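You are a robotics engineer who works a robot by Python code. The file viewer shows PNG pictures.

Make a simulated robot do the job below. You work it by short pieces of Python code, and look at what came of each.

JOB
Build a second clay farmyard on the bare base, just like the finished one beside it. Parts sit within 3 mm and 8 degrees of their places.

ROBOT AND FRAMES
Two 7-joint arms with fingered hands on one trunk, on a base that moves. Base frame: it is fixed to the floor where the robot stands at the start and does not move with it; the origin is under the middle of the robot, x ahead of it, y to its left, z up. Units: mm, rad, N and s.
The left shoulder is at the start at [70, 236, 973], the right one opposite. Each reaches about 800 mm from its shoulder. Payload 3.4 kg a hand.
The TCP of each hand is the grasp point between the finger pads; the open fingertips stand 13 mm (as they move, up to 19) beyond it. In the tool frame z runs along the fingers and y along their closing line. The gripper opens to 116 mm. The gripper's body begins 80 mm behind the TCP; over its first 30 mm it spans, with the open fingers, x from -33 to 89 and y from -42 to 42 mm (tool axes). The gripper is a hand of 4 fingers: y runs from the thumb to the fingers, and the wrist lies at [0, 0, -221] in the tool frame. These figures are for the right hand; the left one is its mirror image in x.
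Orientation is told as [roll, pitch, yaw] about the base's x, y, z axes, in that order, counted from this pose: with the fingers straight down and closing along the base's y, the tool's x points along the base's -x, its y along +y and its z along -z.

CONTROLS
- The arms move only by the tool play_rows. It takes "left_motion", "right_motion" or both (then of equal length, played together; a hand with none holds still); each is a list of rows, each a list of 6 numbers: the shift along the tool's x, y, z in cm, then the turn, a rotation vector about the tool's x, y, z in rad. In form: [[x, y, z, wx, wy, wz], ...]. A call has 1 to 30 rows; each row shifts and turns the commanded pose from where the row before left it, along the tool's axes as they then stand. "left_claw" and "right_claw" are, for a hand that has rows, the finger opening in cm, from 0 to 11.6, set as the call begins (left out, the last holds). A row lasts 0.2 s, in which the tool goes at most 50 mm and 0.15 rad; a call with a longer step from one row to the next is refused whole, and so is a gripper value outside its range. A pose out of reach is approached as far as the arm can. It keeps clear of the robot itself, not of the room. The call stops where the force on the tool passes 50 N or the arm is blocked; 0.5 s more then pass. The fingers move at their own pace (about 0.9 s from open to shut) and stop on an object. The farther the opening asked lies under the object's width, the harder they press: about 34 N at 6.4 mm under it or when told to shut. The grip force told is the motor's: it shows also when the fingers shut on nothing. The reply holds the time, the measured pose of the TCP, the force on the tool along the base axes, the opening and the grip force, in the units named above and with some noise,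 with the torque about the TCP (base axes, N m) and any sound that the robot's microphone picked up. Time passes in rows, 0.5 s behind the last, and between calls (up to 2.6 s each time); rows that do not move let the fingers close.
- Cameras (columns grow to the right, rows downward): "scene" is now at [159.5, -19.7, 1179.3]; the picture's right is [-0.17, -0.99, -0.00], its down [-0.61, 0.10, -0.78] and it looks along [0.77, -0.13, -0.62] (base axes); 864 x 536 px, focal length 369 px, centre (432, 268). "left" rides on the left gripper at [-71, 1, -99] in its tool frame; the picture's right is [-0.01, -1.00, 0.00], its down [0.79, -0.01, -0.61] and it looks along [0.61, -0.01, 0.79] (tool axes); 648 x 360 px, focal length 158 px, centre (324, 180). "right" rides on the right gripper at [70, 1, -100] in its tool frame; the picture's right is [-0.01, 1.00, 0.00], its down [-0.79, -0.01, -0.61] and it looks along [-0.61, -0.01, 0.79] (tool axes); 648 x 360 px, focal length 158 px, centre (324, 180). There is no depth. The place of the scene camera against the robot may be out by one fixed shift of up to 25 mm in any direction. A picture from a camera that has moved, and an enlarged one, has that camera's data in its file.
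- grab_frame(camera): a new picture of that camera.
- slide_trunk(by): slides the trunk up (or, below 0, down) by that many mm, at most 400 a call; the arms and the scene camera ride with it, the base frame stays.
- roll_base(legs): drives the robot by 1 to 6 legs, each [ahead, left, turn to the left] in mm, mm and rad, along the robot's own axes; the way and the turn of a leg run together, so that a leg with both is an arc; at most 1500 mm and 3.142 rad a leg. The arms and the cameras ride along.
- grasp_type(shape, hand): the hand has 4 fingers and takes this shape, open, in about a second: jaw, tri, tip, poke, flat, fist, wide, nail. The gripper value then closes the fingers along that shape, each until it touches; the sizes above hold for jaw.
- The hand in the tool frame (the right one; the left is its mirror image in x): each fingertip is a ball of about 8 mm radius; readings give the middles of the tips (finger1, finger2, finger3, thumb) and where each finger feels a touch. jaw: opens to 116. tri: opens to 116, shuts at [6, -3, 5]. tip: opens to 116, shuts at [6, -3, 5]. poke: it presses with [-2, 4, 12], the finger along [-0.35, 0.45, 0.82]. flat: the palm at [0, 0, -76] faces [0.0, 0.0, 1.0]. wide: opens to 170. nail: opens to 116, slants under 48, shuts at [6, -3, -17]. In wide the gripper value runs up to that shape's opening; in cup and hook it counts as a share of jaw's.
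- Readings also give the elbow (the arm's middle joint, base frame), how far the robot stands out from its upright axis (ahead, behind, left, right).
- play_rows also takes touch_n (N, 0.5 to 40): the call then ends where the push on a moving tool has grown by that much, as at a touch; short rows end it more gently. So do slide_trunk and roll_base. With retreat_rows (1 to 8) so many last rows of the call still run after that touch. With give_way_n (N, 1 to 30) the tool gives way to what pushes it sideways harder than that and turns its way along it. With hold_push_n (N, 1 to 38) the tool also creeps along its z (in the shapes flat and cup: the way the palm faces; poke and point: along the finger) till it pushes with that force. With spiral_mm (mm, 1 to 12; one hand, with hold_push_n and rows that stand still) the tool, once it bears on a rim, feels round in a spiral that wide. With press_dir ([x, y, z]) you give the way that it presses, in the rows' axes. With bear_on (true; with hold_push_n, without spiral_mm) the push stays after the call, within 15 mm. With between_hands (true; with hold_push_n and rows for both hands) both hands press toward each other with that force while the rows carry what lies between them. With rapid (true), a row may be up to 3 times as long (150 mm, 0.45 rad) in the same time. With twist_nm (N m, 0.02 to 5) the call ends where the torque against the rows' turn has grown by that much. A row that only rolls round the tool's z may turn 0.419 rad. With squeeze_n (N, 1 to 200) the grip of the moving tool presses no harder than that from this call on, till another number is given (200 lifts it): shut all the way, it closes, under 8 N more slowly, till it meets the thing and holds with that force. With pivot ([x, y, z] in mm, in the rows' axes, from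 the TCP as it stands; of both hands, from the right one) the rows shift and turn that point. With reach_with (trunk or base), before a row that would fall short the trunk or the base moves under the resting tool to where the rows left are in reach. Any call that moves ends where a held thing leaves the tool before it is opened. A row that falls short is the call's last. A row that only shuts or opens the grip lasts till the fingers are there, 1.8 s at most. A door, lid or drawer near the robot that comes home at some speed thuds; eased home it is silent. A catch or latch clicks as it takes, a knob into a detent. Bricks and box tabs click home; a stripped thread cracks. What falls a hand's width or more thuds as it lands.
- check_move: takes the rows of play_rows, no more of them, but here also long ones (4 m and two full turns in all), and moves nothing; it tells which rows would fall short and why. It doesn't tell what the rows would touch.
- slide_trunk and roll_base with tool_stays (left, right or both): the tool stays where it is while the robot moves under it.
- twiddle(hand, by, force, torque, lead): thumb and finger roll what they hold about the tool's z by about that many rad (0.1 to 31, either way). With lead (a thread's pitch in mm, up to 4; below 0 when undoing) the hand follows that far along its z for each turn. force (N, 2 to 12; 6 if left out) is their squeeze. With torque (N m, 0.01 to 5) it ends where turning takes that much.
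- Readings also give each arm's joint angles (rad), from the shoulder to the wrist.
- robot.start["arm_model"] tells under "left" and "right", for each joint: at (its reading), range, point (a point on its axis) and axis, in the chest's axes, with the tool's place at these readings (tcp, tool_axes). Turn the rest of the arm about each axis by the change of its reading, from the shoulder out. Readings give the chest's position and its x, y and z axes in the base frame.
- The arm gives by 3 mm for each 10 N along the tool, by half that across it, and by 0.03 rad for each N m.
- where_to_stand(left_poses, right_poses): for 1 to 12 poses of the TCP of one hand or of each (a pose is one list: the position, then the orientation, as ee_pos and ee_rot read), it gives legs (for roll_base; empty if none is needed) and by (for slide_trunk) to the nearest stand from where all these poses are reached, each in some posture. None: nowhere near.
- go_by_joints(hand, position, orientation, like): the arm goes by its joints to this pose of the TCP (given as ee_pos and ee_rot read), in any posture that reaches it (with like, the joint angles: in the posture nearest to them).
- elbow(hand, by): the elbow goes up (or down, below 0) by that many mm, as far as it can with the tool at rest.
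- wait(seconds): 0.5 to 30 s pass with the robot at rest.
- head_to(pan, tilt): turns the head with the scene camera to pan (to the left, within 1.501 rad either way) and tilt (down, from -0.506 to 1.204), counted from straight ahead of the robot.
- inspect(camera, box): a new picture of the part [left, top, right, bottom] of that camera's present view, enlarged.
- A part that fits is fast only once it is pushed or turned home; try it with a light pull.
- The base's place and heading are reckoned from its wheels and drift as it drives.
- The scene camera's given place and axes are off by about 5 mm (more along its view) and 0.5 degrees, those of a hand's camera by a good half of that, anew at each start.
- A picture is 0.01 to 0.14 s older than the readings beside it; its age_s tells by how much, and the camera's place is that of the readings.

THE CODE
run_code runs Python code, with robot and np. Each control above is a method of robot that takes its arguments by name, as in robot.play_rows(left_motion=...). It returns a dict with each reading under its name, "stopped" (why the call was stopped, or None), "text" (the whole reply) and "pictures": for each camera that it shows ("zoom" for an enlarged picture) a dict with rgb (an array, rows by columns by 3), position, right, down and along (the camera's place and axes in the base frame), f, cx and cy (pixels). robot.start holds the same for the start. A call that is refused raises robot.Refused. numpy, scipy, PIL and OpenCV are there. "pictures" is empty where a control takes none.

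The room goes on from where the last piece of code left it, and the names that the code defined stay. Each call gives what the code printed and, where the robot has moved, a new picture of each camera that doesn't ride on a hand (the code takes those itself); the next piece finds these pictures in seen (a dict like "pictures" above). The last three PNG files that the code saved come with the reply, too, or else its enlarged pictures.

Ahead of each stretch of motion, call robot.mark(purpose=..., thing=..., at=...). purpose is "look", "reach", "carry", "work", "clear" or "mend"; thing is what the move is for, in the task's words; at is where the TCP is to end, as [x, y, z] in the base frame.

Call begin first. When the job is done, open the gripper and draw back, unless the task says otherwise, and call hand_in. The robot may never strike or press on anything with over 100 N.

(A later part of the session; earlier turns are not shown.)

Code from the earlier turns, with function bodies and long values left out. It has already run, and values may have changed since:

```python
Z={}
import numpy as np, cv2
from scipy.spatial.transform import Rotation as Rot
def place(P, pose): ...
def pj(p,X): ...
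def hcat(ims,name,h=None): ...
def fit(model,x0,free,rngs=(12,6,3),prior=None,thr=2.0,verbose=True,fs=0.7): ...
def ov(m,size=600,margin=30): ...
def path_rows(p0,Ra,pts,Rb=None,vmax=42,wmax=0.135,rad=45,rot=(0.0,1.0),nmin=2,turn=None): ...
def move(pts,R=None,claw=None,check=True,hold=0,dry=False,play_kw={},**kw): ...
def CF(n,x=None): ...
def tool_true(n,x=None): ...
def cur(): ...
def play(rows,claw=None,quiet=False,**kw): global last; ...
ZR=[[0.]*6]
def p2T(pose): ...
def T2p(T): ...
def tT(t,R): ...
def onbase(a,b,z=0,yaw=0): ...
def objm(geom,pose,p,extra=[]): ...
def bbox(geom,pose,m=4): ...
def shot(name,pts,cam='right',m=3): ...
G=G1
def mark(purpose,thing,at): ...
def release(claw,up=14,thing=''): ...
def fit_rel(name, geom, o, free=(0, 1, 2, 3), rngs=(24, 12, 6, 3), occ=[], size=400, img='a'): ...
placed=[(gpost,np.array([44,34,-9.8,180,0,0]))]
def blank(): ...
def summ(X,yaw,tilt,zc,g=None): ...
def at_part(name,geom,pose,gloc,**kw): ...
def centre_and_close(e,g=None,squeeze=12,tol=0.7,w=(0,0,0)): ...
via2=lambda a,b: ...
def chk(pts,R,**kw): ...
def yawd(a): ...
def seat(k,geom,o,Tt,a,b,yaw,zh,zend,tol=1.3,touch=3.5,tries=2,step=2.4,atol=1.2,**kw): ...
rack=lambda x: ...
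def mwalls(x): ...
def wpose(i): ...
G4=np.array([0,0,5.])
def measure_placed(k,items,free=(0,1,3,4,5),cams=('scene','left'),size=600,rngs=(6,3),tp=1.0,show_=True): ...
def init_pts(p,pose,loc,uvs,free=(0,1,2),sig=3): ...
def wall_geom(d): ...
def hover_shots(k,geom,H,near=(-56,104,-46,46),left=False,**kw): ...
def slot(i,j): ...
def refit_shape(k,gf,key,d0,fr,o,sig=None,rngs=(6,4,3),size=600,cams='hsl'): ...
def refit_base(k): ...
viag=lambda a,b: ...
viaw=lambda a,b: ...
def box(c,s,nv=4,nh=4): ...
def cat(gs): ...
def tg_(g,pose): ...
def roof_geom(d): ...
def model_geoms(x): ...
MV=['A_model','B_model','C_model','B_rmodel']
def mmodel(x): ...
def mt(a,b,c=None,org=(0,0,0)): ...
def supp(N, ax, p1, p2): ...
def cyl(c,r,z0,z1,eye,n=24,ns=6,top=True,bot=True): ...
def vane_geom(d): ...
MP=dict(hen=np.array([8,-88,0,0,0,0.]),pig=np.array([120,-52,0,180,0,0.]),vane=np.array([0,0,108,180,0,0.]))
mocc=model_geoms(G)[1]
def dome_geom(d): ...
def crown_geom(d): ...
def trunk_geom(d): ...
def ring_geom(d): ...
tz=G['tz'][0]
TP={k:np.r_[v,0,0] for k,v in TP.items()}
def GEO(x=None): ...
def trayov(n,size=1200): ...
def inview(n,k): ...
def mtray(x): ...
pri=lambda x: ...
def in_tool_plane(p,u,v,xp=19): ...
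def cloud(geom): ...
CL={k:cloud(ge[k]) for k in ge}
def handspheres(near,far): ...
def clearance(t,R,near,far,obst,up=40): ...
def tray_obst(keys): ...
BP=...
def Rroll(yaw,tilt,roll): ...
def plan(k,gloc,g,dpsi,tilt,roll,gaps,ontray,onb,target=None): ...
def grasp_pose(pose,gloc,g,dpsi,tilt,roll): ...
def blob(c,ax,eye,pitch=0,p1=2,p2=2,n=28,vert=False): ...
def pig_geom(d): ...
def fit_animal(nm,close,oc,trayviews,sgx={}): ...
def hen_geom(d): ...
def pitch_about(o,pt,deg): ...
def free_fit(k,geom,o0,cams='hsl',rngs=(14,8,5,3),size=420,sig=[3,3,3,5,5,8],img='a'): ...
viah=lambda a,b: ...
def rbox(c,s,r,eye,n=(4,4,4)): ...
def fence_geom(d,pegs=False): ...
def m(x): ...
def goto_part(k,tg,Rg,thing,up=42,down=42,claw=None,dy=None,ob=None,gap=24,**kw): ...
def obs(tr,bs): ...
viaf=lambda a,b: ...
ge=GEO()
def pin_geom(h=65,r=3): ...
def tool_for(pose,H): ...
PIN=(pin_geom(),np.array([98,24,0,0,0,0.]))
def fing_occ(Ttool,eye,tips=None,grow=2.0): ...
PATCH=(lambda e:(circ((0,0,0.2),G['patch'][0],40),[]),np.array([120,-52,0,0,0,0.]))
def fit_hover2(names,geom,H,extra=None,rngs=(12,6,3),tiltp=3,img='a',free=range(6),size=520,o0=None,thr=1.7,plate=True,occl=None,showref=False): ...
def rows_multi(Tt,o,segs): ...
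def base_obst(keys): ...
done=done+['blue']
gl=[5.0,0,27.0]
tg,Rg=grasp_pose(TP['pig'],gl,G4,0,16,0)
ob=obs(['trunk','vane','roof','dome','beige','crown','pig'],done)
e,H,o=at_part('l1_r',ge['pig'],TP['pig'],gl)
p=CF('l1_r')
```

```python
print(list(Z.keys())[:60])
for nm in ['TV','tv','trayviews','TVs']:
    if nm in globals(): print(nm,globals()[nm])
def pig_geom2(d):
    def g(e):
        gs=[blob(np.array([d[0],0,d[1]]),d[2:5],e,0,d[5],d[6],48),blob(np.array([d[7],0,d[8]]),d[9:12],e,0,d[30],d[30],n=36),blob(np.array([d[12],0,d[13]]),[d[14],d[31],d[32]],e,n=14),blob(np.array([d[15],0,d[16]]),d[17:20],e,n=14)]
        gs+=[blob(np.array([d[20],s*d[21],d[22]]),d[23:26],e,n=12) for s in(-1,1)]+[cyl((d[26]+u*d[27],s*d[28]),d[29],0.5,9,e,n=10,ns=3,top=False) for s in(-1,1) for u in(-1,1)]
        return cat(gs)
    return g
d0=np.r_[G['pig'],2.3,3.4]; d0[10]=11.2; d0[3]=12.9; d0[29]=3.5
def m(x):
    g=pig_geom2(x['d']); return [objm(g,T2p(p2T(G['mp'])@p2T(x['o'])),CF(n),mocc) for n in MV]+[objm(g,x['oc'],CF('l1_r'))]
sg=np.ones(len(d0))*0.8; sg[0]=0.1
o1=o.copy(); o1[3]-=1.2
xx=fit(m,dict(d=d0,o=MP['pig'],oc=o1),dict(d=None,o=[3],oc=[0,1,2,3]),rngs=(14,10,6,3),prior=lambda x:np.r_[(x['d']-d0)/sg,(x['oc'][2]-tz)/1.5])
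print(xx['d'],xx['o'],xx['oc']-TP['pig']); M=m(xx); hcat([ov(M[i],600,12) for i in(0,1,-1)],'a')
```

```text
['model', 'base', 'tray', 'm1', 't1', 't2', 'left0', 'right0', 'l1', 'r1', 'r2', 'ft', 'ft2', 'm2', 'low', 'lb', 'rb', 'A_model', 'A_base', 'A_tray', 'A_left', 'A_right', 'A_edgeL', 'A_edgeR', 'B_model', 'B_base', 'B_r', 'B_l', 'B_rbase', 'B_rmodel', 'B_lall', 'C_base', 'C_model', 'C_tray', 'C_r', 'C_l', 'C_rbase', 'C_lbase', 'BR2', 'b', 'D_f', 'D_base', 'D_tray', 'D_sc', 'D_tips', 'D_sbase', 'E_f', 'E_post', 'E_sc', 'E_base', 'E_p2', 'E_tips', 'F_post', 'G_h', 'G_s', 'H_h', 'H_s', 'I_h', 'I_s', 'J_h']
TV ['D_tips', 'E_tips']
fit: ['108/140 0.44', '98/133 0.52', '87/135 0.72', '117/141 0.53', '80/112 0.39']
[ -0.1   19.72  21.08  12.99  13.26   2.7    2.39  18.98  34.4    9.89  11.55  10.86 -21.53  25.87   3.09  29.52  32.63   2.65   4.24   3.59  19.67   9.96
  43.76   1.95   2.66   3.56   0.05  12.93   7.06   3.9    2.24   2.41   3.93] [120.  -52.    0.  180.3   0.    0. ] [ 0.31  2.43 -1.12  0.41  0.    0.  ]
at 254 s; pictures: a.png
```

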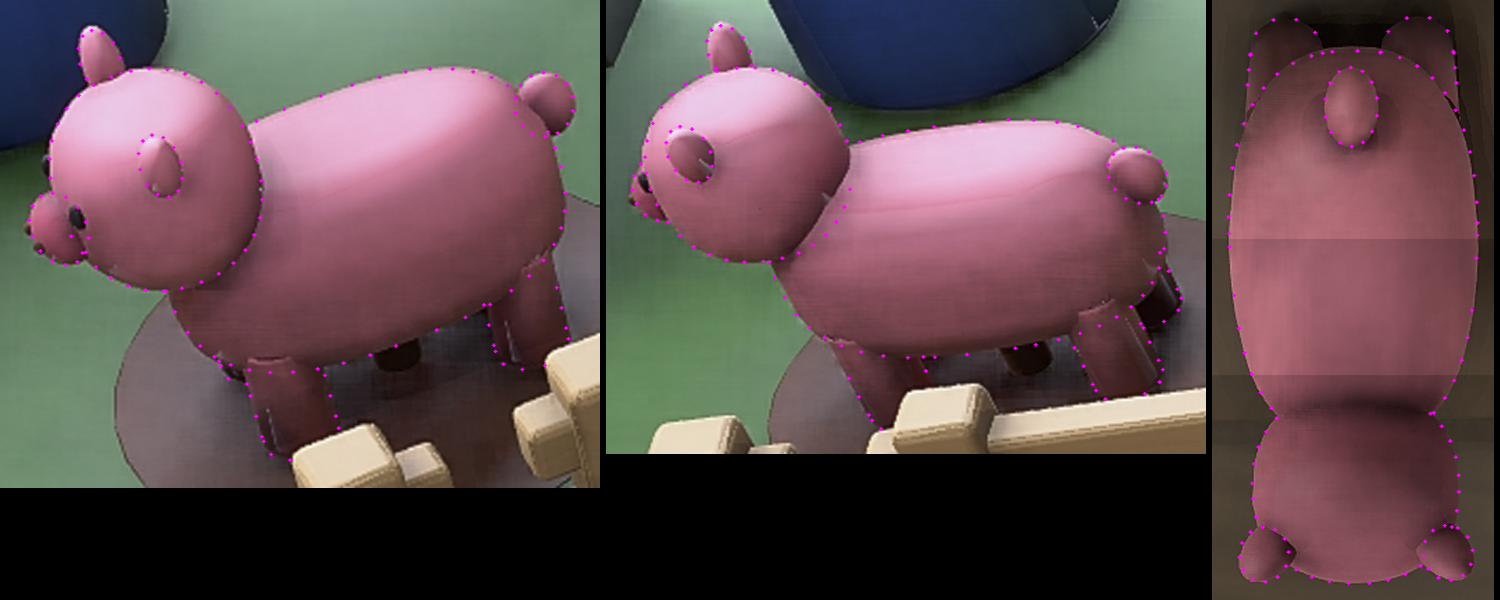

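```python
G['pig2']=xx['d']; ge['pig']=pig_geom2(xx['d']); o=xx['oc']
def go_rel(name,tg,Rg,step=10,hold=1,claw=None,pre=None,**kw):
    t,R=tool_true(name); Tt=tT(t,R); tgts=([T2p(tT(tg+pre,Rg))] if pre is not None else [])+[T2p(tT(tg,Rg))]
    Hh=np.eye(4); rows=[]; Ta=Tt
    for Tb in ([tT(tg+pre,Rg)] if pre is not None else [])+[tT(tg,Rg)]:
        w=Rot.from_matrix(Tb[:3,:3]@Ta[:3,:3].T).as_rotvec(); d=Tb[:3,3]-Ta[:3,3]; n=max(1,int(np.ceil(max(np.linalg.norm(d)/step,np.linalg.norm(w)/0.08)))); T0=Ta
        for i in range(1,n+1):
            Tn=tT(T0[:3,3]+d*i/n,Rot.from_rotvec(w*i/n).as_matrix()@T0[:3,:3]); D=np.linalg.inv(Ta)@Tn
            rows.append([float(v) for v in np.r_[D[:3,3]/10,Rot.from_matrix(D[:3,:3]).as_rotvec()]]); Ta=Tn
    return play(rows+ZR*hold,claw,**kw)
tg,Rg=grasp_pose(o,gl,G4,0,16,0); print(tg-tool_true('l1_r')[0])
mark('reach','pig',tg)
r=go_rel('l1_r',tg,Rg,pre=np.array([0,0,18.]))
e,H,o=at_part('l2_r',ge['pig'],o,gl,rngs=(16,8,4,3),size=700)
```

```text
[  1.86   2.19 -27.8 ]
t 255.1 stop: None | pos [852.7, -657.3, 801.8] rpy [   0.29  -15.99 -148.4 ] F [0.2, -0.7, 0.2] T [-0.01, 0.0, 0.0] gap 35.8 grip 0.1
   q [-1.091, 0.449, 1.424, 1.368, -2.107, 1.813, -1.918] elbow [600.1, -662.6, 1036.0] chest z 1144.8
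    right_fingertips: [[18.5, 26.6, 6.1], [-19.5, 26.0, 5.9], [-18.4, -26.4, 4.8], [17.9, -25.5, 4.7]]
    right joints allow a turn about the tool's z of: [5.061, -1.047]
   cam-tcp [ 852.37 -657.66  800.4 ] [   0.37  -16.08 -148.47]
fit: ['66/116 0.80']
moved by [-0.4  -1.16 -0.39 -0.15  0.    0.  ] sd [0.09 0.06 0.1  0.07]
grasp point in tool [ 0.07 -0.53  5.17]
at 255 s; pictures: scene, a.png
```

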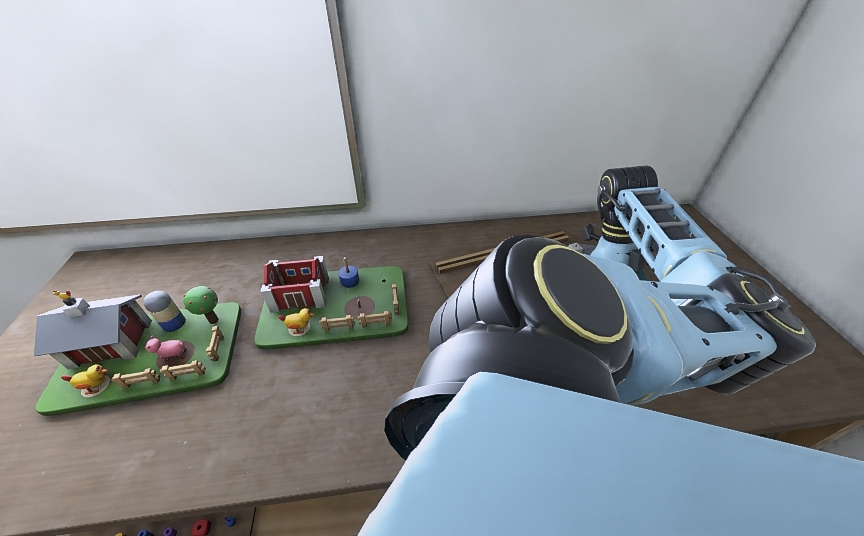

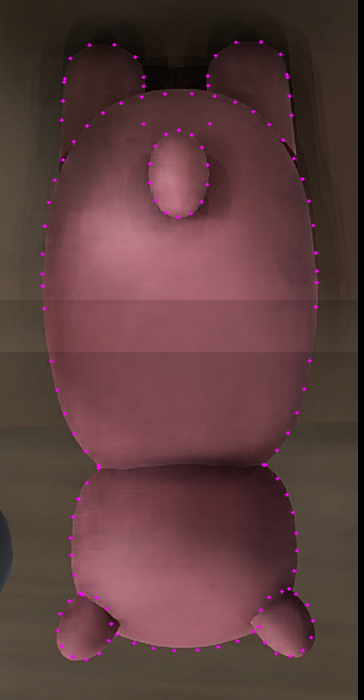

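```python
r=play(ZR*2,claw=0,squeeze_n=12)
def in_hand(name,geom,H,free=range(6),size=700,rngs=(16,8,4,3)):
    shot(name,bbox(geom,T2p(tT(*cur())@H))); Tt=tT(*tool_true(name))
    o2=fit_rel(name,geom,T2p(Tt@H),free=tuple(free),rngs=rngs,occ=fing_occ(Tt,CF(name)['position'],grow=1.0),size=size); return np.linalg.inv(Tt)@p2T(o2),o2
H2,o2=in_hand('l3_r',ge['pig'],H); print(o2)
```

```text
t 256.7 stop: None | pos [854.0, -658.0, 802.0] rpy [   0.4   -15.93 -148.34] F [0.0, 0.4, 0.9] T [0.0, 0.04, -0.02] gap 17.8 grip 11.9
   q [-1.089, 0.447, 1.422, 1.368, -2.107, 1.812, -1.916] elbow [600.1, -662.6, 1036.0] chest z 1144.8
    right_mean force: [-0.03, -0.1, -0.08]
    right_fingertips: [[18.7, 17.4, 3.6], [-19.0, 16.7, 3.4], [-18.3, -16.4, 4.4], [18.9, -14.1, 4.0]]
    right_touch: [[16.6, 12.3, 5.4], [-16.8, 12.4, 3.5], [-16.2, -10.4, 4.3], [17.2, -10.5, 5.3]]
    right joints allow a turn about the tool's z of: [5.061, -1.047]
   cam-tcp [ 852.26 -657.41  799.78] [   0.38  -16.01 -148.48]
fit: ['49/87 0.64']
moved by [ 0.29 -1.27  1.68 -3.17 -0.34 -0.37] sd [0.14 0.1  0.11 0.1  0.12 0.22]
[ 855.4  -656.31  769.48 -151.26   -0.33   -0.29]
at 257 s; pictures: scene, a.png
```

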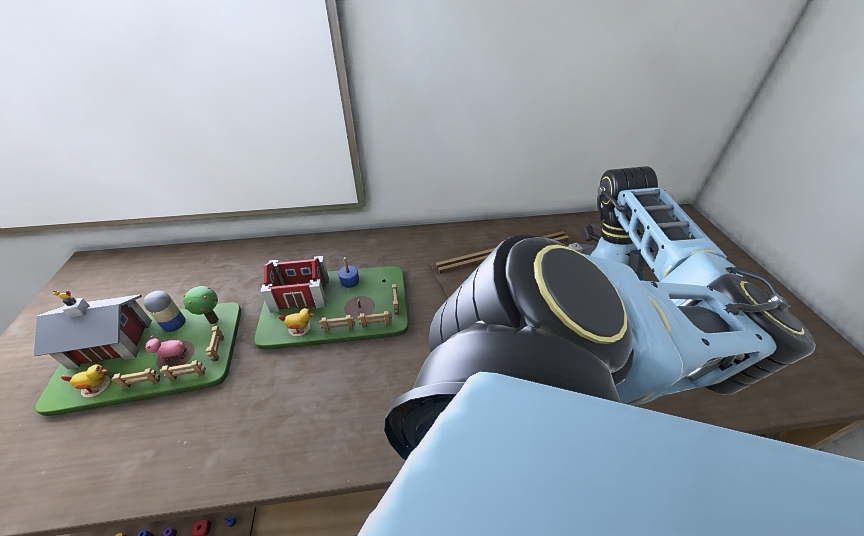

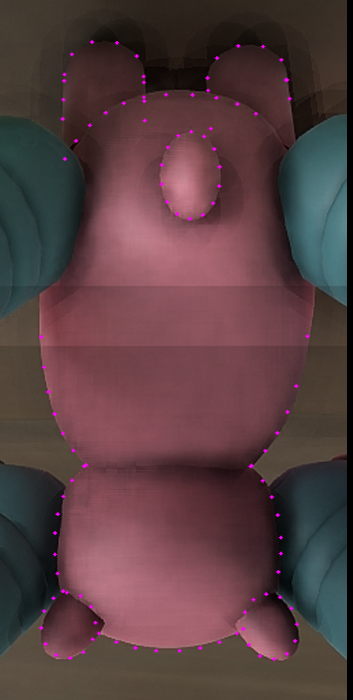

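```python
H=H2
def carry(pts,Rb,H,cloud,ob,gap,thing,at,dry=False,**kw):
    t,R=cur(); rows,poses=path_rows(t,R,pts,Rb,**kw); worst={}; wp={}
    for p_,R_ in poses:
        for n_,v in clearance(p_,R_,gap[0],gap[1],ob,up=0)[0].items(): worst[n_]=min(v,worst.get(n_,99))
        T=tT(p_,R_)@H; C=cloud[::3]@T[:3,:3].T+T[:3,3]
        for n_,tr in ob.items():
            d=tr.query(C)[0].min()
            if d<14: wp[n_]=min(round(d,1),wp.get(n_,99))
    print('hand room',{k_:float(v) for k_,v in worst.items()},'part room',{k_:float(v) for k_,v in wp.items()},chk(pts,Rb,**kw))
    if dry: return
    assert all(v>1.5 for v in worst.values()) and all(v>2 for v in wp.values())
    mark('carry',thing,at); return move(pts,Rb,hold=2,**kw)
tb,Rb=tool_for(onbase(120,-52,22,180),H); t,R=cur()
ob=obs(['trunk','vane','roof','dome','beige','crown'],done)
pts=[t+[0,0,68],tb+[0,0,38],tb]
r=carry(pts,Rb,H,CL['pig'],ob,(20,20),'pig',tool_for(onbase(120,-52,0,180),H)[0],rad=[24,24],rot=(0.14,0.85),wmax=0.145)
kwb=dict(near=(40,210,-112,50),extra=[PIN,PATCH,placed[12],placed[9],placed[10],placed[11]],left=True,occl=placed[:9]+[placed[12]])
o,Tt,H=hover_shots('l4',ge['pig'],H,rngs=(16,8,4,3),**kwb)
```

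```text
hand room {'t_crown': 7.5} part room {} (19, 'every row is in reach')
t 261.1 stop: None | pos [765.9, -179.2, 830.5] rpy [  0.86 -15.87 112.19] F [-0.2, 0.4, -0.2] T [0.01, -0.01, 0.05] gap 17.7 grip 11.8
   q [-0.52, 0.913, 0.693, 1.833, -1.93, 1.543, 0.955] elbow [693.3, -523.0, 1002.1] chest z 1144.3
    right_mean force: [-0.03, 0.2, -1.07]
    right_fingertips: [[18.7, 17.4, 3.6], [-18.8, 16.1, 4.6], [-18.3, -16.4, 4.4], [19.5, -15.5, 4.2]]
    right_touch: [[16.8, 12.4, 5.2], [-17.5, 11.2, 4.5], [-16.9, -11.2, 4.4], [15.3, -10.4, 5.0]]
    right joints allow a turn about the tool's z of: [2.443, -4.014]
   cam-tcp [ 766.65 -177.53  829.12] [  0.68 -15.91 112.31]
fit: ['10/35 1.78', '157/383 1.26', '63/95 0.63', '462/698 0.61', '24/86 2.00', '216/602 1.48']
fit: ['55/94 0.65', '21/22 0.51', '12/44 1.50']
noise [-0.1  -0.14 -0.54 -1.03 -0.31  2.14] [ 0.67 -0.83 -2.64 -0.68  0.17  0.38] [-8.1   2.65 -5.01  1.11 -0.35  0.72] sd [0.06 0.09 0.07 0.1  0.12 0.14]
expected [ 117.65  -49.93   24.57 -179.74    0.05   -0.24]
part on base [ 117.14  -49.86   24.48 -179.84    0.22   -1.02]
at 261 s; pictures: scene, a.png
```

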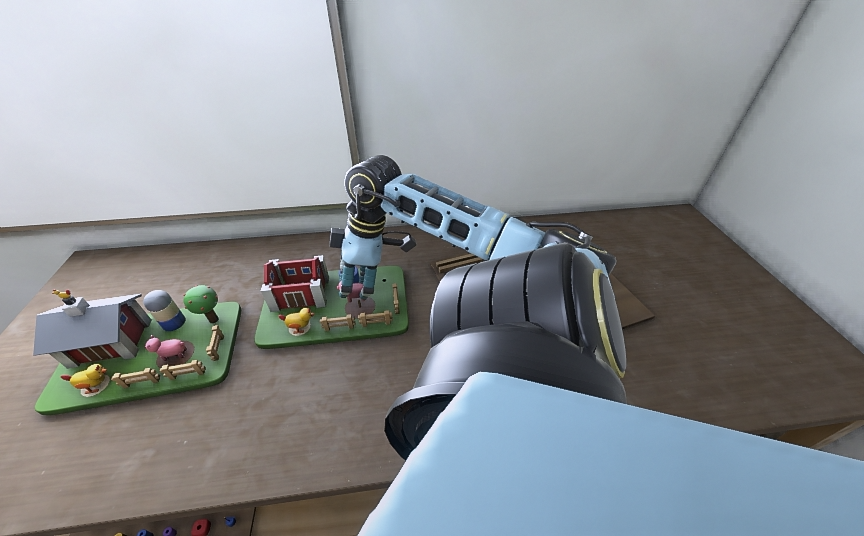

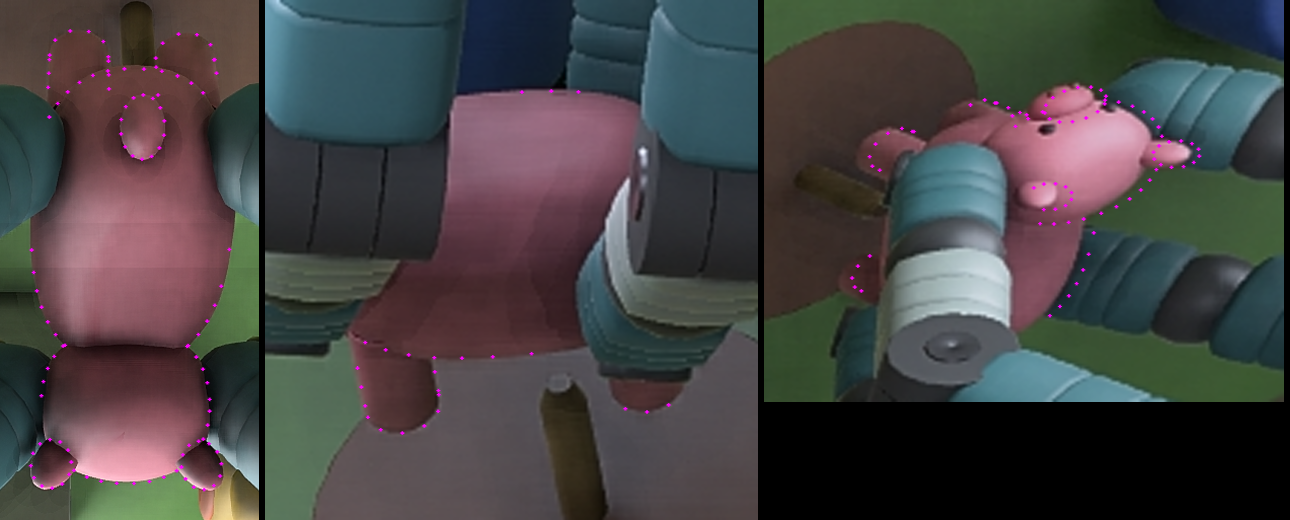

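```python
kwb=dict(near=(20,210,-112,50),extra=[PIN,PATCH,placed[0],placed[1]],left=True,occl=placed)
o,Tt,H=hover_shots('l5',ge['pig'],H,rngs=(16,8,4,3),showref=True,**kwb)
```

```text
fit: ['15/24 0.63', '33/48 0.59', '51/52 0.08', '87/89 0.09', '49/52 0.22', '117/124 0.18']
fit: ['53/92 0.67', '21/22 0.50', '42/61 0.69']
noise [ 0.08 -0.07  0.03  0.04  0.04  1.38] [ 0.34  0.13  0.09  0.24 -0.36 -0.  ] [ 0.47 -0.23  1.09  0.42 -0.45  0.64] sd [0.06 0.08 0.06 0.1  0.11 0.13]
expected [ 116.76  -50.1    24.11 -179.8     0.19   -0.96]
part on base [ 116.99  -50.03   24.33 -179.89    0.13   -0.95]
at 261 s; pictures: b.png, a.png
```

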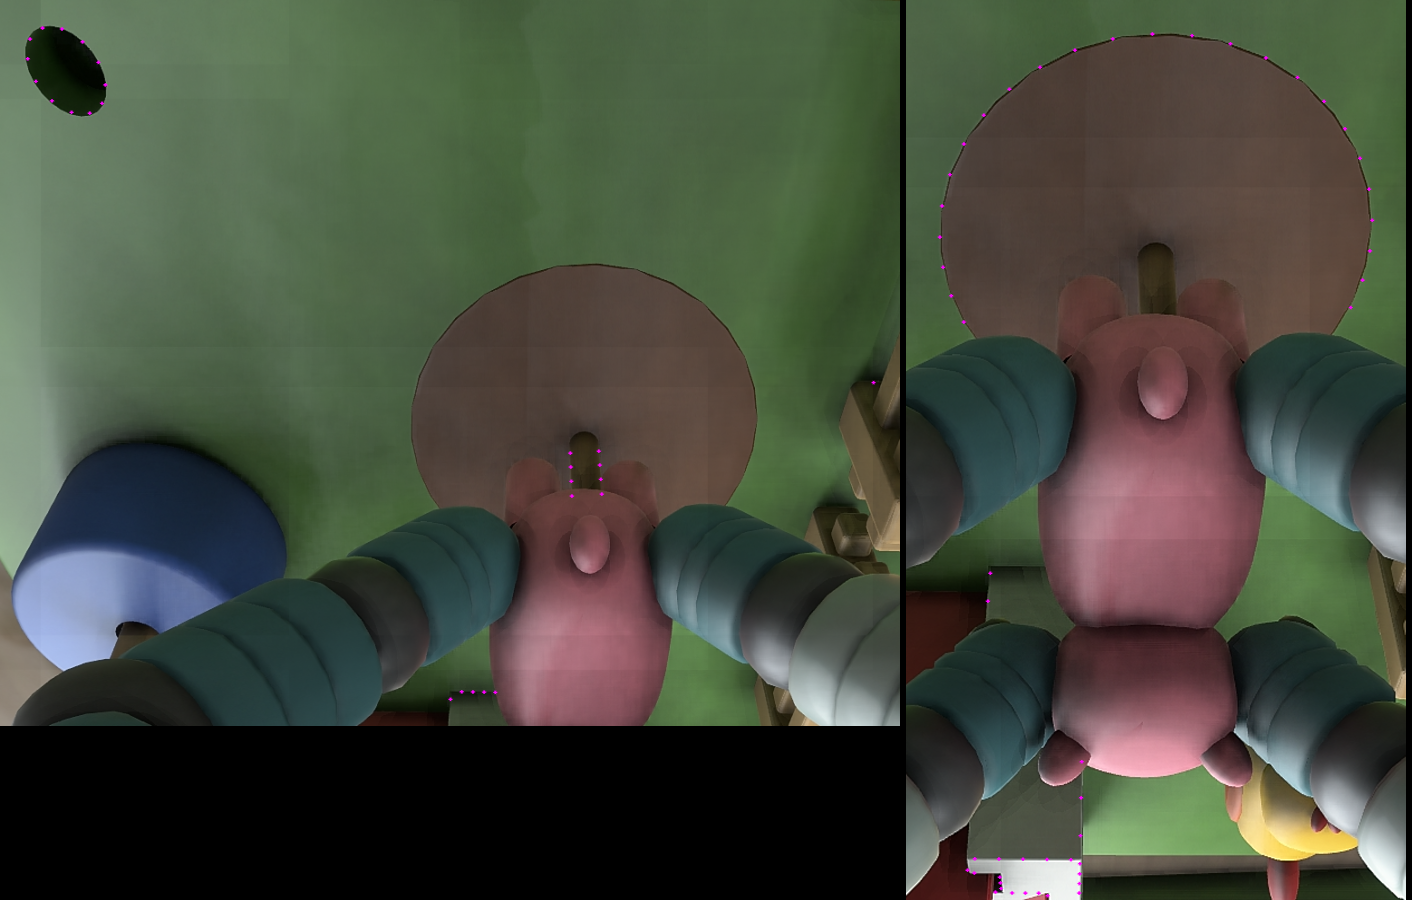

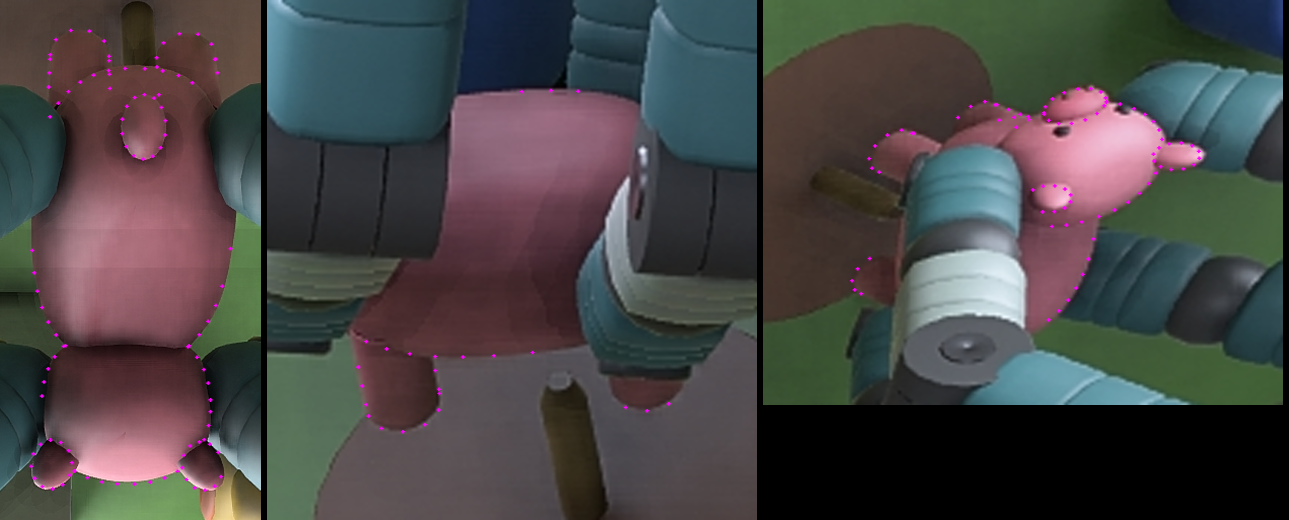

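```python
o,Tt,H=seat('l6',ge['pig'],o,Tt,120,-52,180,18.5,-3.5,tol=1.2,touch=3.5,**kwb)
```

```text
fit: ['14/22 0.53', '26/30 0.42', '51/52 0.09', '84/86 0.09', '44/48 0.19', '119/126 0.19']
fit: ['51/87 0.78', '15/20 0.50', '43/59 0.53']
noise [-0.62  0.54  0.32  0.14 -0.06  0.58] [ 0.28  0.12  0.17  0.27 -0.35 -0.1 ] [ 0.65 -0.39  1.31  0.43 -0.47  0.62] sd [0.06 0.08 0.06 0.09 0.12 0.13]
expected [ 120.33  -52.07   18.12 -179.93   -0.07    0.05]
part on base [ 120.08  -52.03   17.89 -179.78   -0.11    0.05]
grip 12.0
t 264.7 stop: stopped in row 10 (right hand): the force on the tool changed by as much as was asked; the commanded pose now lies on the row's line, as far along as the tool got | pos [764.7, -183.1, 805.4] rpy [  1.09 -14.95 111.55] F [0.2, 1.2, 1.3] T [0.0, -0.07, 0.01] gap 17.4 grip 12.3
   q [-0.527, 0.897, 0.642, 1.812, -1.962, 1.497, 0.951] elbow [687.1, -524.2, 998.3] chest z 1144.2
    right_fingertips: [[18.7, 17.4, 3.6], [-18.8, 16.1, 4.6], [-18.3, -16.4, 4.4], [17.5, -15.8, 4.5]]
    right_touch: [[17.4, 11.2, 4.4], [-17.4, 11.2, 4.4], [-17.8, -10.5, 4.0], [15.9, -10.6, 4.9]]
    right joints allow a turn about the tool's z of: [2.443, -4.014]
    stopped in row 10 (right hand): the force on the tool changed by as much as was asked; the commanded pose now lies on the row's line, as far along as the tool got
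   cam-tcp [ 765.12 -182.37  804.69] [  1.11 -14.92 111.69]
fit: ['6/14 1.16', '23/25 0.47', '43/44 0.11', '76/80 0.12', '40/45 0.18', '114/121 0.20']
fit: ['55/86 0.59', '17/18 0.34', '42/57 0.54']
noise [-0.29  0.86  0.44 -0.11 -0.14  0.37] [ 0.25  0.17  0.23  0.25 -0.34  0.01] [ 0.72 -0.46  1.47  0.35 -0.33  0.54] sd [0.06 0.08 0.06 0.1  0.11 0.13]
expected [120.42 -52.84   0.22 179.76   0.39   0.04]
part on base [ 120.26  -52.68    0.27 -179.98    0.27   -0.09]
at 265 s; pictures: scene, a.png
```

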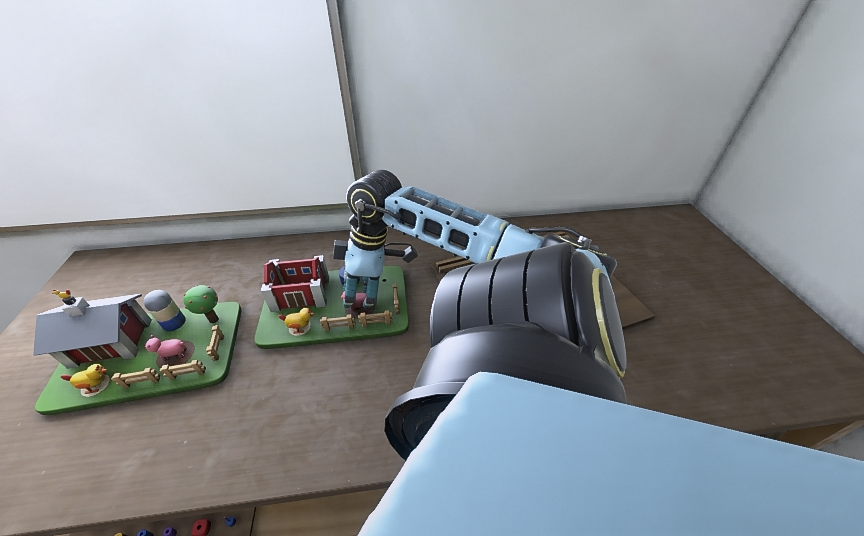

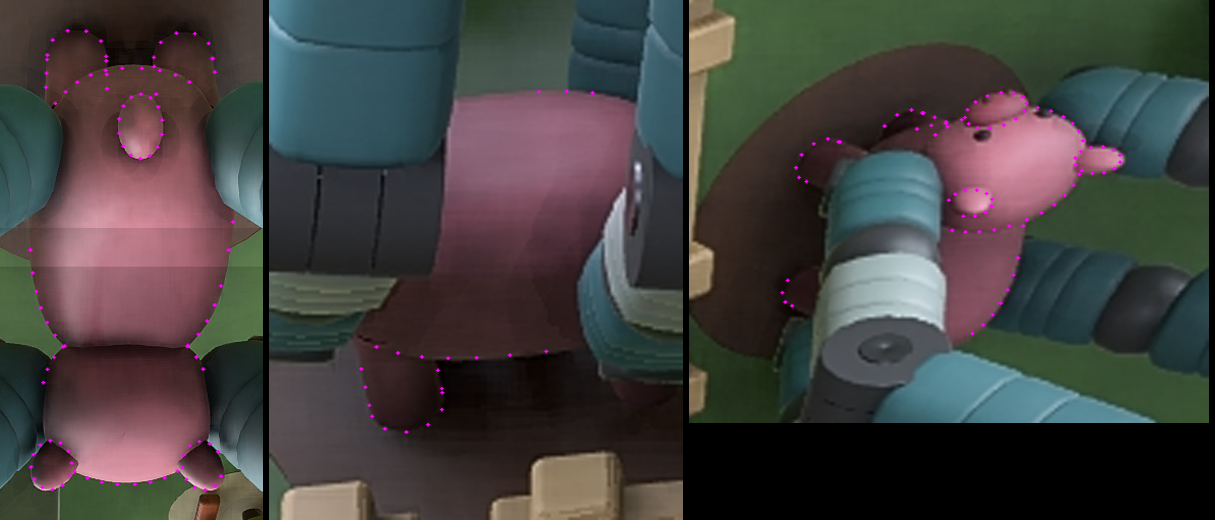

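```python
placed.append((ge['pig'],np.array([120,-52,0,180,0,0.]))); done=done+['pig']
P=place([[a,b,z] for a in(76,198) for b in(-10,44) for z in(0,84)],G['mp'])
shot('l7_m',P,'scene',m=2); shot('l7_ml',P,'left',m=2)
ims=[]
for n in MV+['l7_m','l7_ml']:
    p=CF(n) ; uv=pj(p,P); print(n,uv.min(0),uv.max(0),p['rgb'].shape if 'rgb' in p else None)
    x0,y0=np.maximum(uv.min(0),0).astype(int); x1,y1=uv.max(0).astype(int); im=Z[n]['rgb'][y0:y1,x0:x1]
    if im.size: ims.append(im)
import cv2
from PIL import Image
def fitw(im,w=640,h=520):
    s=min(w/im.shape[1],h/im.shape[0]); q=cv2.resize(np.asarray(im),None,fx=s,fy=s,interpolation=cv2.INTER_CUBIC); o_=np.zeros((h,w,3),np.uint8); o_[:q.shape[0],:q.shape[1]]=q; return o_
T_=[fitw(i) for i in ims]+[np.zeros((520,640,3),np.uint8)]*6
Image.fromarray(np.vstack([np.hstack(T_[:3]),np.hstack(T_[3:6])])).save('a.png')
```

```text
A_model [666.41  36.4 ] [1235.01  526.79] (1140, 1500, 3)
B_model [695.82 125.81] [1318.98  543.89] (990, 1440, 3)
C_model [554.36  42.06] [1270.04  464.04] (960, 1380, 3)
B_rmodel [  9.63 157.86] [284.13 469.57] (660, 600, 3)
l7_m [13.99  9.19] [626.51 388.11] (402, 636, 3)
l7_ml [   9.94 -419.73] [432.04 225.75] (240, 444, 3)
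at 265 s; pictures: a.png
```

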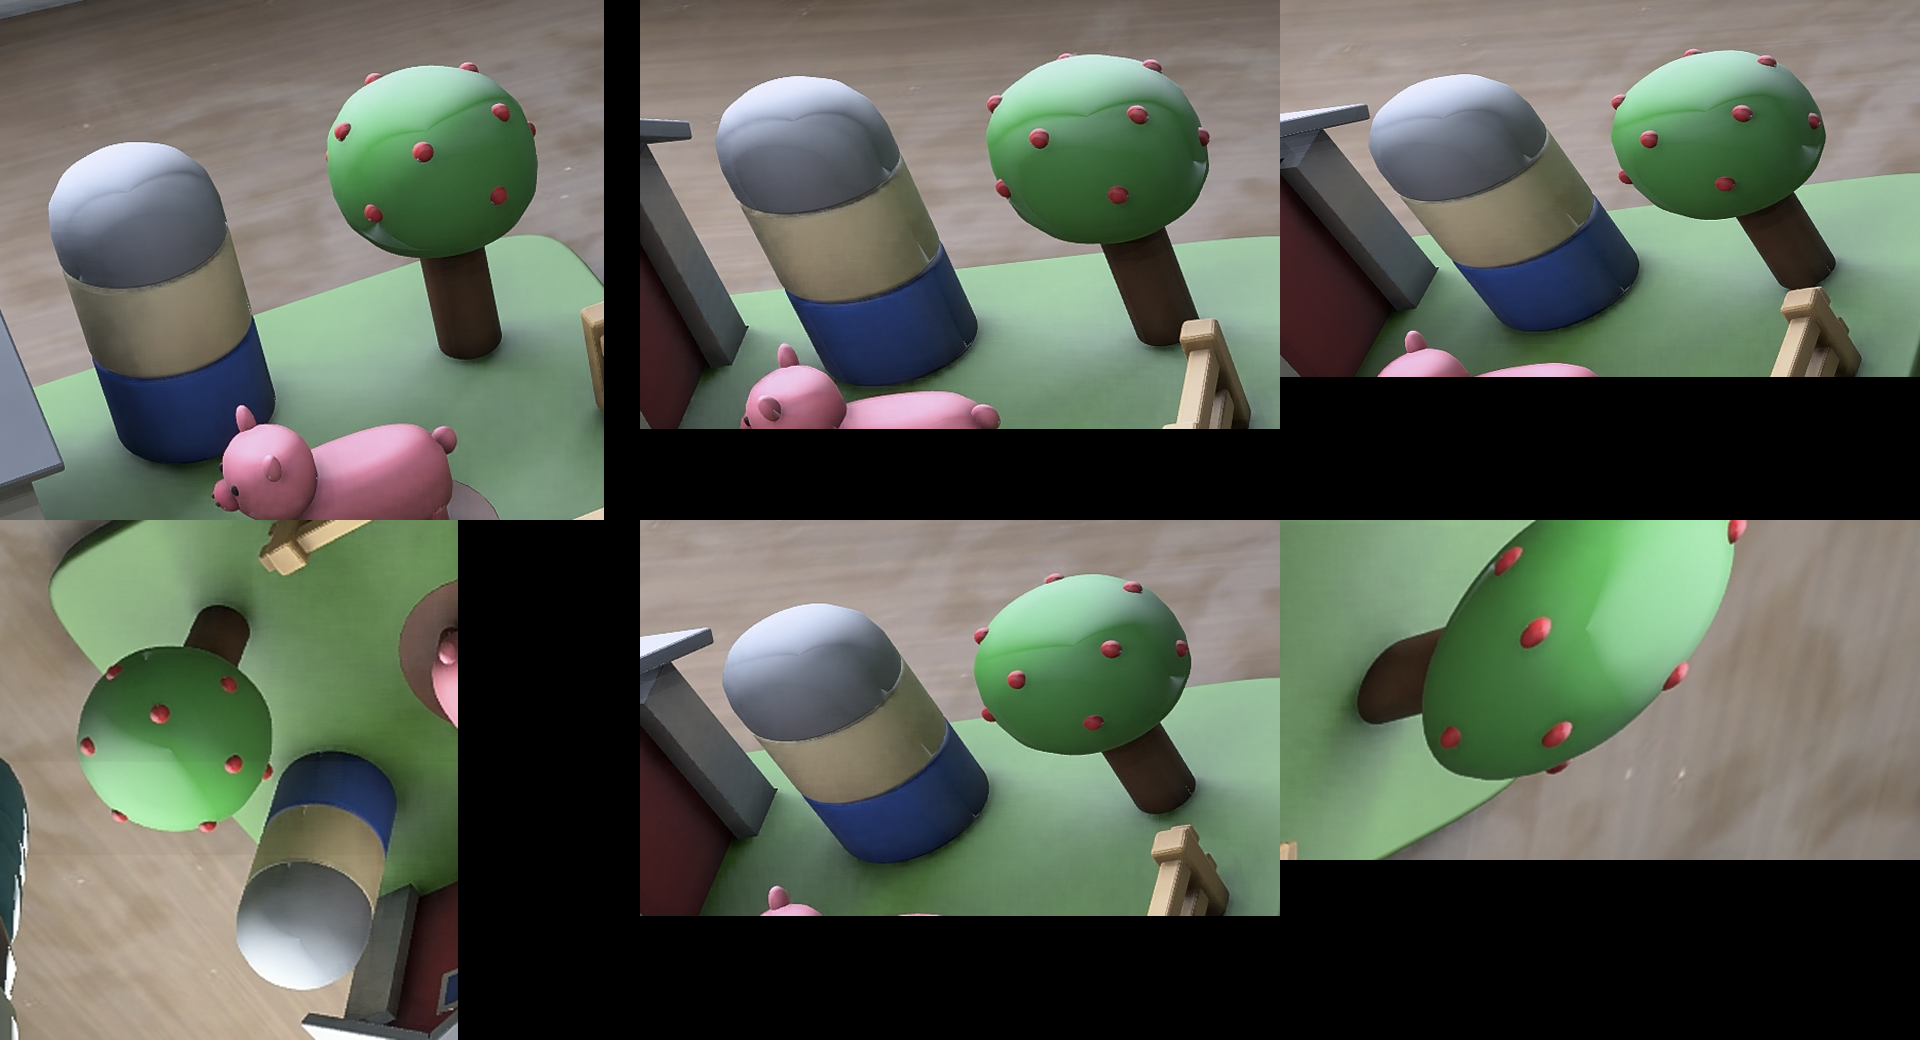

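```python
TP['beige'][3]=116; BP['beige']=[98,24,28,186.8]
plan('beige',[0,0,17],G4,0,0,0,[(20,20),(40,40)],['trunk','vane','roof','dome','crown'],done)
tg,Rg=grasp_pose(TP['beige'],[0,0,17],G4,0,0,0)
ob=obs(['trunk','vane','roof','dome','beige','crown'],done)
t,R=cur(); pts=[t+[0,0,50],tg+[0,0,58],tg]; kk=dict(rad=[20,24],rot=(0.2,0.8),wmax=0.145)
rows,poses=path_rows(t,R,pts,Rg,**kk)
for gap in(32,40):
    print(gap,[ {k:float(v) for k,v in clearance(p_,R_,gap,gap,ob,up=0)[0].items()} for p_,R_ in poses])
print(chk(pts,Rg,**kk)); blank()
```

```text
beige tray psi 116 [({}, np.float64(8.7)), ({}, np.float64(8.7))]
beige base psi 116 [({'blue': np.float64(9.8)}, np.float64(36.7)), ({}, np.float64(36.7))]
32 [{'f0': 11.7, 'f1': 9.1, 'pig': 2.4}, {'pig': 9.5}, {}, {}, {}, {}, {}, {}, {}, {}, {'t_beige': 2.0}, {'t_beige': 2.0}]
40 [{'f0': 8.2, 'f1': 6.1, 'pig': 6.4}, {}, {}, {}, {}, {}, {}, {}, {}, {}, {'t_beige': 5.3}, {'t_beige': 5.3}]
(12, 'every row is in reach')
at 265 s; pictures: scene, z.png
```

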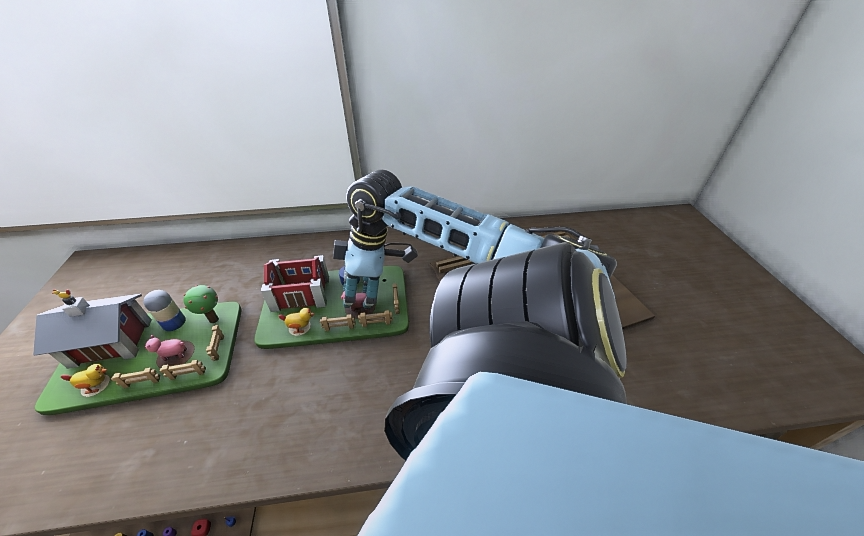

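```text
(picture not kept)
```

```python
r=release(32,up=50,thing='pig')
r=goto_part('beige',tg+[0,0,30],Rg,'silo beige ring',up=52,down=28,claw=32,gap=32,ob=ob,rot=(0.2,0.8))
e,H,o=at_part('m1_r',ge['beige'],TP['beige'],[0,0,17],free=(0,1,2))
ims=measure_placed('m1',[12,13],free=(0,1,2,3),tp=1.0); hcat(ims,'b')
```

```text
least room {'f0': 11.6, 'f1': 9.1, 'pig': 2.3}
t 268.3 stop: None | pos [829.4, -460.5, 820.2] rpy [ -0.23   0.06 116.08] F [0.2, 0.2, 0.1] T [-0.02, 0.01, 0.04] gap 33.3 grip 0.1
   q [-0.986, 0.419, 1.286, 1.955, -2.075, 1.738, 0.316] elbow [593.3, -651.7, 1003.5] chest z 1144.1
    right_mean force: [0.38, -0.47, -0.41]
    right_fingertips: [[18.9, 25.3, 5.6], [-18.4, 24.6, 4.5], [-19.0, -25.1, 3.6], [18.1, -23.9, 4.2]]
    right joints allow a turn about the tool's z of: [2.793, -3.316]
   cam-tcp [ 830.77 -459.27  820.34] [ -0.14   0.05 116.1 ]
fit: ['37/55 0.16']
moved by [ 0.58  0.43 -0.73  0.    0.    0.  ] sd [0.05 0.08 0.16]
grasp point in tool [-0.11 -2.61 34.15]
fit: ['47/52 0.09', '48/58 0.30']
fit: ['164/193 0.36', '141/188 0.41']
12 [ 98.55  23.79  -0.11 180.     0.     0.  ]
13 [120.17 -52.63   0.22 180.19   0.     0.  ]
noise [array([-0.02,  0.06, -0.03,  0.07, -0.07, -0.04]), array([ 0.54, -0.15,  0.83,  0.53, -0.73,  0.32])]
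at 268 s; pictures: scene, a.png, b.png
```

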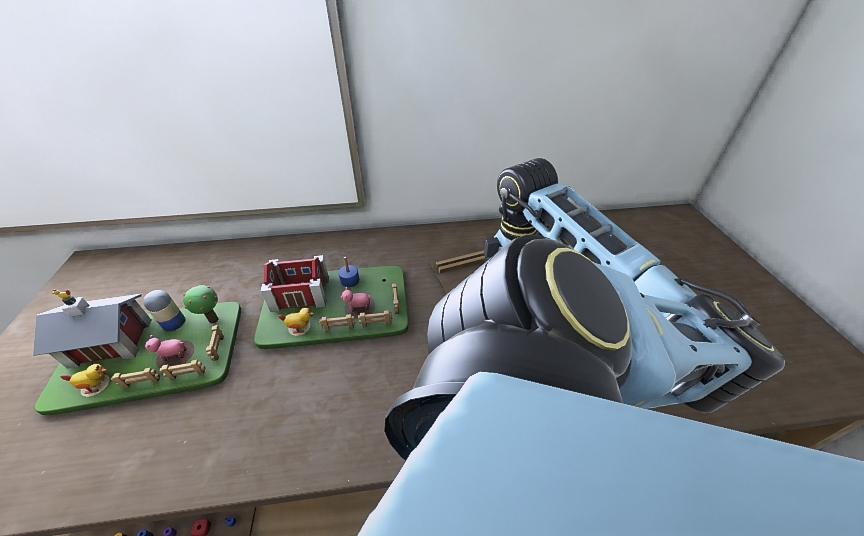

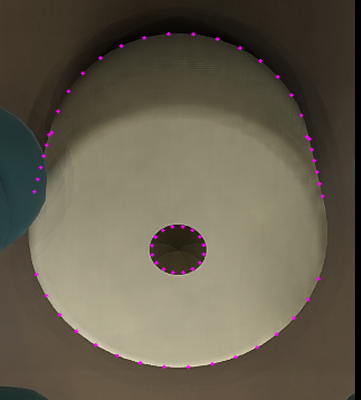

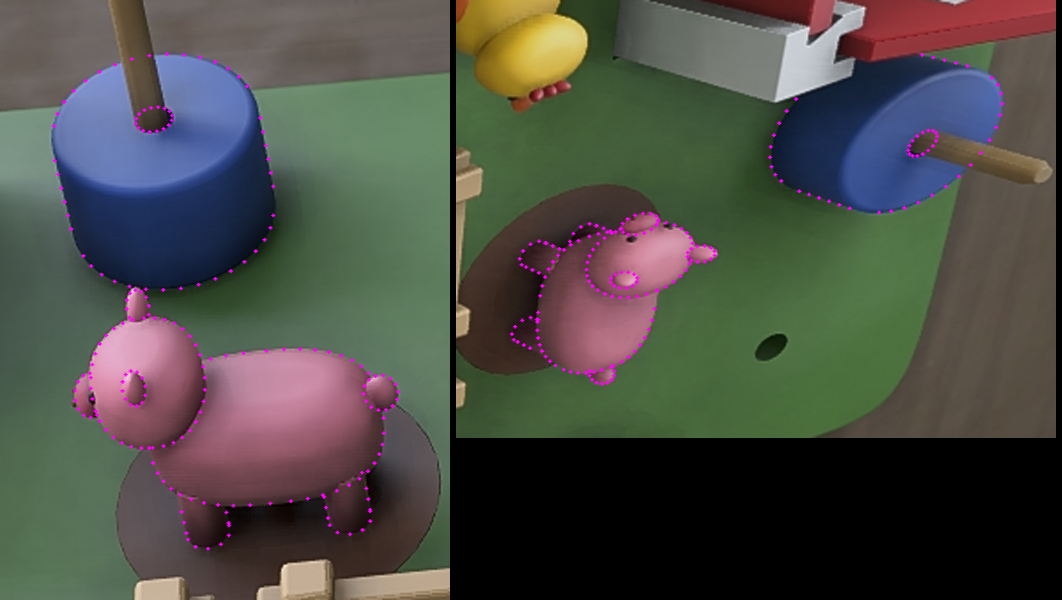

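```python
tg,Rg=grasp_pose(o,[0,0,17],G4,0,0,0); mark('reach','silo beige ring',tg)
r=go_rel('m1_r',tg,Rg,pre=np.array([0,0,20.]),claw=40)
e,H,o=at_part('m2_r',ge['beige'],o,[0,0,17],free=(0,1,2),rngs=(16,8,4,3))
if np.linalg.norm((e-G4)[:2])>1.3: H[:3,3]-=e-np.array(G4)
r=centre_and_close(e,g=G4,squeeze=12,tol=1.3 if np.linalg.norm((e-G4)[:2])>1.3 else 9)
H2,o2=in_hand('m3_r',ge['beige'],H,free=(0,1,2,4,5),size=450); print(o2,H2[:3,3])
```

```text
t 269.4 stop: None | pos [834.5, -458.1, 793.2] rpy [ -0.11   0.06 116.08] F [-0.7, 0.6, -0.1] T [-0.02, -0.01, -0.03] gap 40.3 grip 0.0
   q [-0.963, 0.426, 1.215, 1.892, -2.115, 1.669, 0.298] elbow [596.0, -647.4, 999.1] chest z 1144.1
    right_fingertips: [[18.9, 28.7, 4.4], [-18.8, 27.7, 4.4], [-19.5, -28.0, 3.6], [19.1, -28.1, 4.7]]
    right joints allow a turn about the tool's z of: [2.967, -3.316]
   cam-tcp [ 836.05 -456.5   790.52] [ -0.17  -0.01 116.19]
fit: ['36/57 0.34']
moved by [-0.1   0.34 -1.6   0.    0.    0.  ] sd [0.05 0.07 0.11]
grasp point in tool [-0.26  3.22  5.91]
t 271.7 stop: None | pos [831.9, -458.9, 791.6] rpy [ -0.23   0.06 116.08] F [0.1, -0.4, -0.2] T [-0.02, 0.04, -0.01] gap 19.6 grip 11.4
   q [-0.967, 0.412, 1.21, 1.908, -2.119, 1.665, 0.302] elbow [588.8, -648.3, 998.0] chest z 1144.1
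    right_mean force: [0.13, -0.1, 0.24]
    right_fingertips: [[18.9, 16.3, 3.7], [-18.2, 17.6, 3.5], [-19.1, -16.9, 4.3], [18.7, -15.2, 4.0]]
    right_touch: [[14.3, 12.0, 3.9], [-15.0, 13.6, 4.0], [-14.8, -12.8, 4.3], [14.5, -11.8, 3.8]]
    right joints allow a turn about the tool's z of: [2.967, -3.316]
   cam-tcp [ 833.52 -457.22  791.15] [ -0.12   0.04 116.2 ]
fit: ['21/31 0.25']
moved by [ 0.21 -0.46  0.57  0.    0.06 -0.32] sd [0.16 0.14 0.17 0.45 0.26]
[ 833.73 -457.69  769.72  116.01    0.1    -0.27] [ 0.5   0.06 21.43]
at 272 s; pictures: scene, a.png
```

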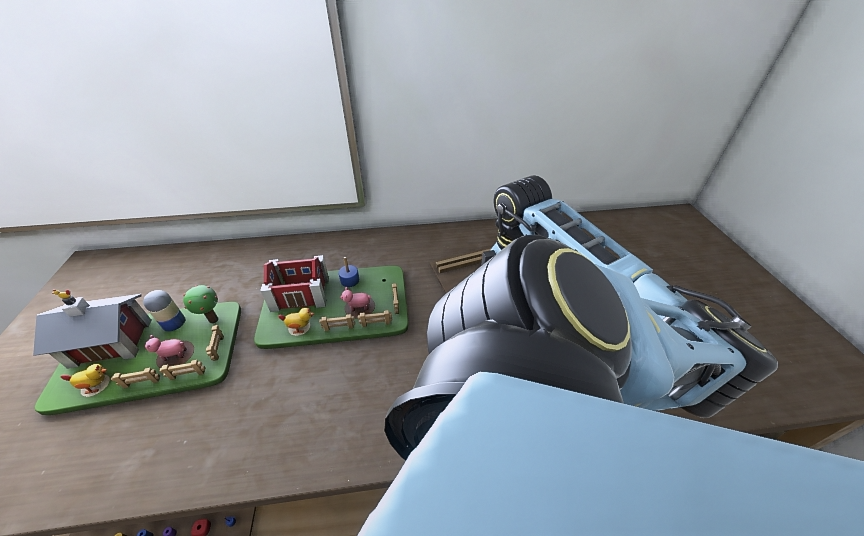

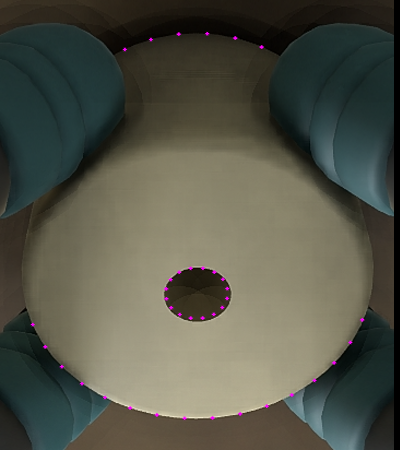

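```python
H=H2
tb,Rb=tool_for(onbase(98,24,73,186.8),H); t,R=cur()
ob=obs(['trunk','vane','roof','dome','crown'],done)
r=carry([t+[0,0,tb[2]-t[2]+1],tb],Rb,H,CL['beige'],ob,(20,20),'silo beige ring',tool_for(onbase(98,24,28,186.8),H)[0],rad=[45],rot=(0.15,0.85))
kwb=dict(near=(20,210,-112,50),extra=[PIN,PATCH,placed[0],placed[1],placed[12],placed[13]],left=True,free=(0,1,2,4,5),occl=placed)
o,Tt,H=hover_shots('m4',ge['beige'],H,rngs=(12,6,3),**kwb)
```

```text
hand room {} part room {'pin': 11.8} (12, 'every row is in reach')
t 275.7 stop: None | pos [828.1, -141.0, 871.7] rpy [ -0.52  -0.06 116.2 ] F [-0.2, -0.4, 0.0] T [0.02, -0.02, 0.01] gap 20.4 grip 8.2
   q [-0.56, 1.616, 0.372, 1.45, -1.517, 1.379, 0.948] elbow [742.6, -434.3, 1149.5] chest z 1143.7
    right_mean force: [-0.04, 0.29, -0.56]
    right_fingertips: [[18.9, 15.3, 3.6], [-18.4, 17.6, 3.7], [-19.0, -17.9, 4.3], [19.4, -16.3, 4.0]]
    right_touch: [[14.1, 12.3, 3.4], [-15.3, 12.8, 4.1], [-14.8, -14.0, 3.7], [14.1, -12.3, 4.0]]
    right joints allow a turn about the tool's z of: [2.094, -3.84]
   cam-tcp [ 829.02 -139.16  871.99] [ -0.41  -0.15 116.11]
fit: ['8/15 0.99', '116/172 0.67', '51/55 0.10', '281/323 0.25', '51/57 0.23', '271/331 0.28']
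fit: ['19/30 0.43', '24/24 0.35', '27/28 0.33']
noise [ 0.33 -0.13  0.87  0.38  0.12  0.18] [-0.07  0.25  0.11  0.38 -0.22 -0.23] [ 0.58 -0.3   1.07  0.68 -0.88  0.5 ] sd [0.13 0.12 0.07 0.36 0.26]
expected [  98.34   21.93   75.19 -173.35   -0.17   -0.44]
part on base [  97.95   22.33   75.21 -173.35    0.04   -0.28]
at 276 s; pictures: scene, a.png
```

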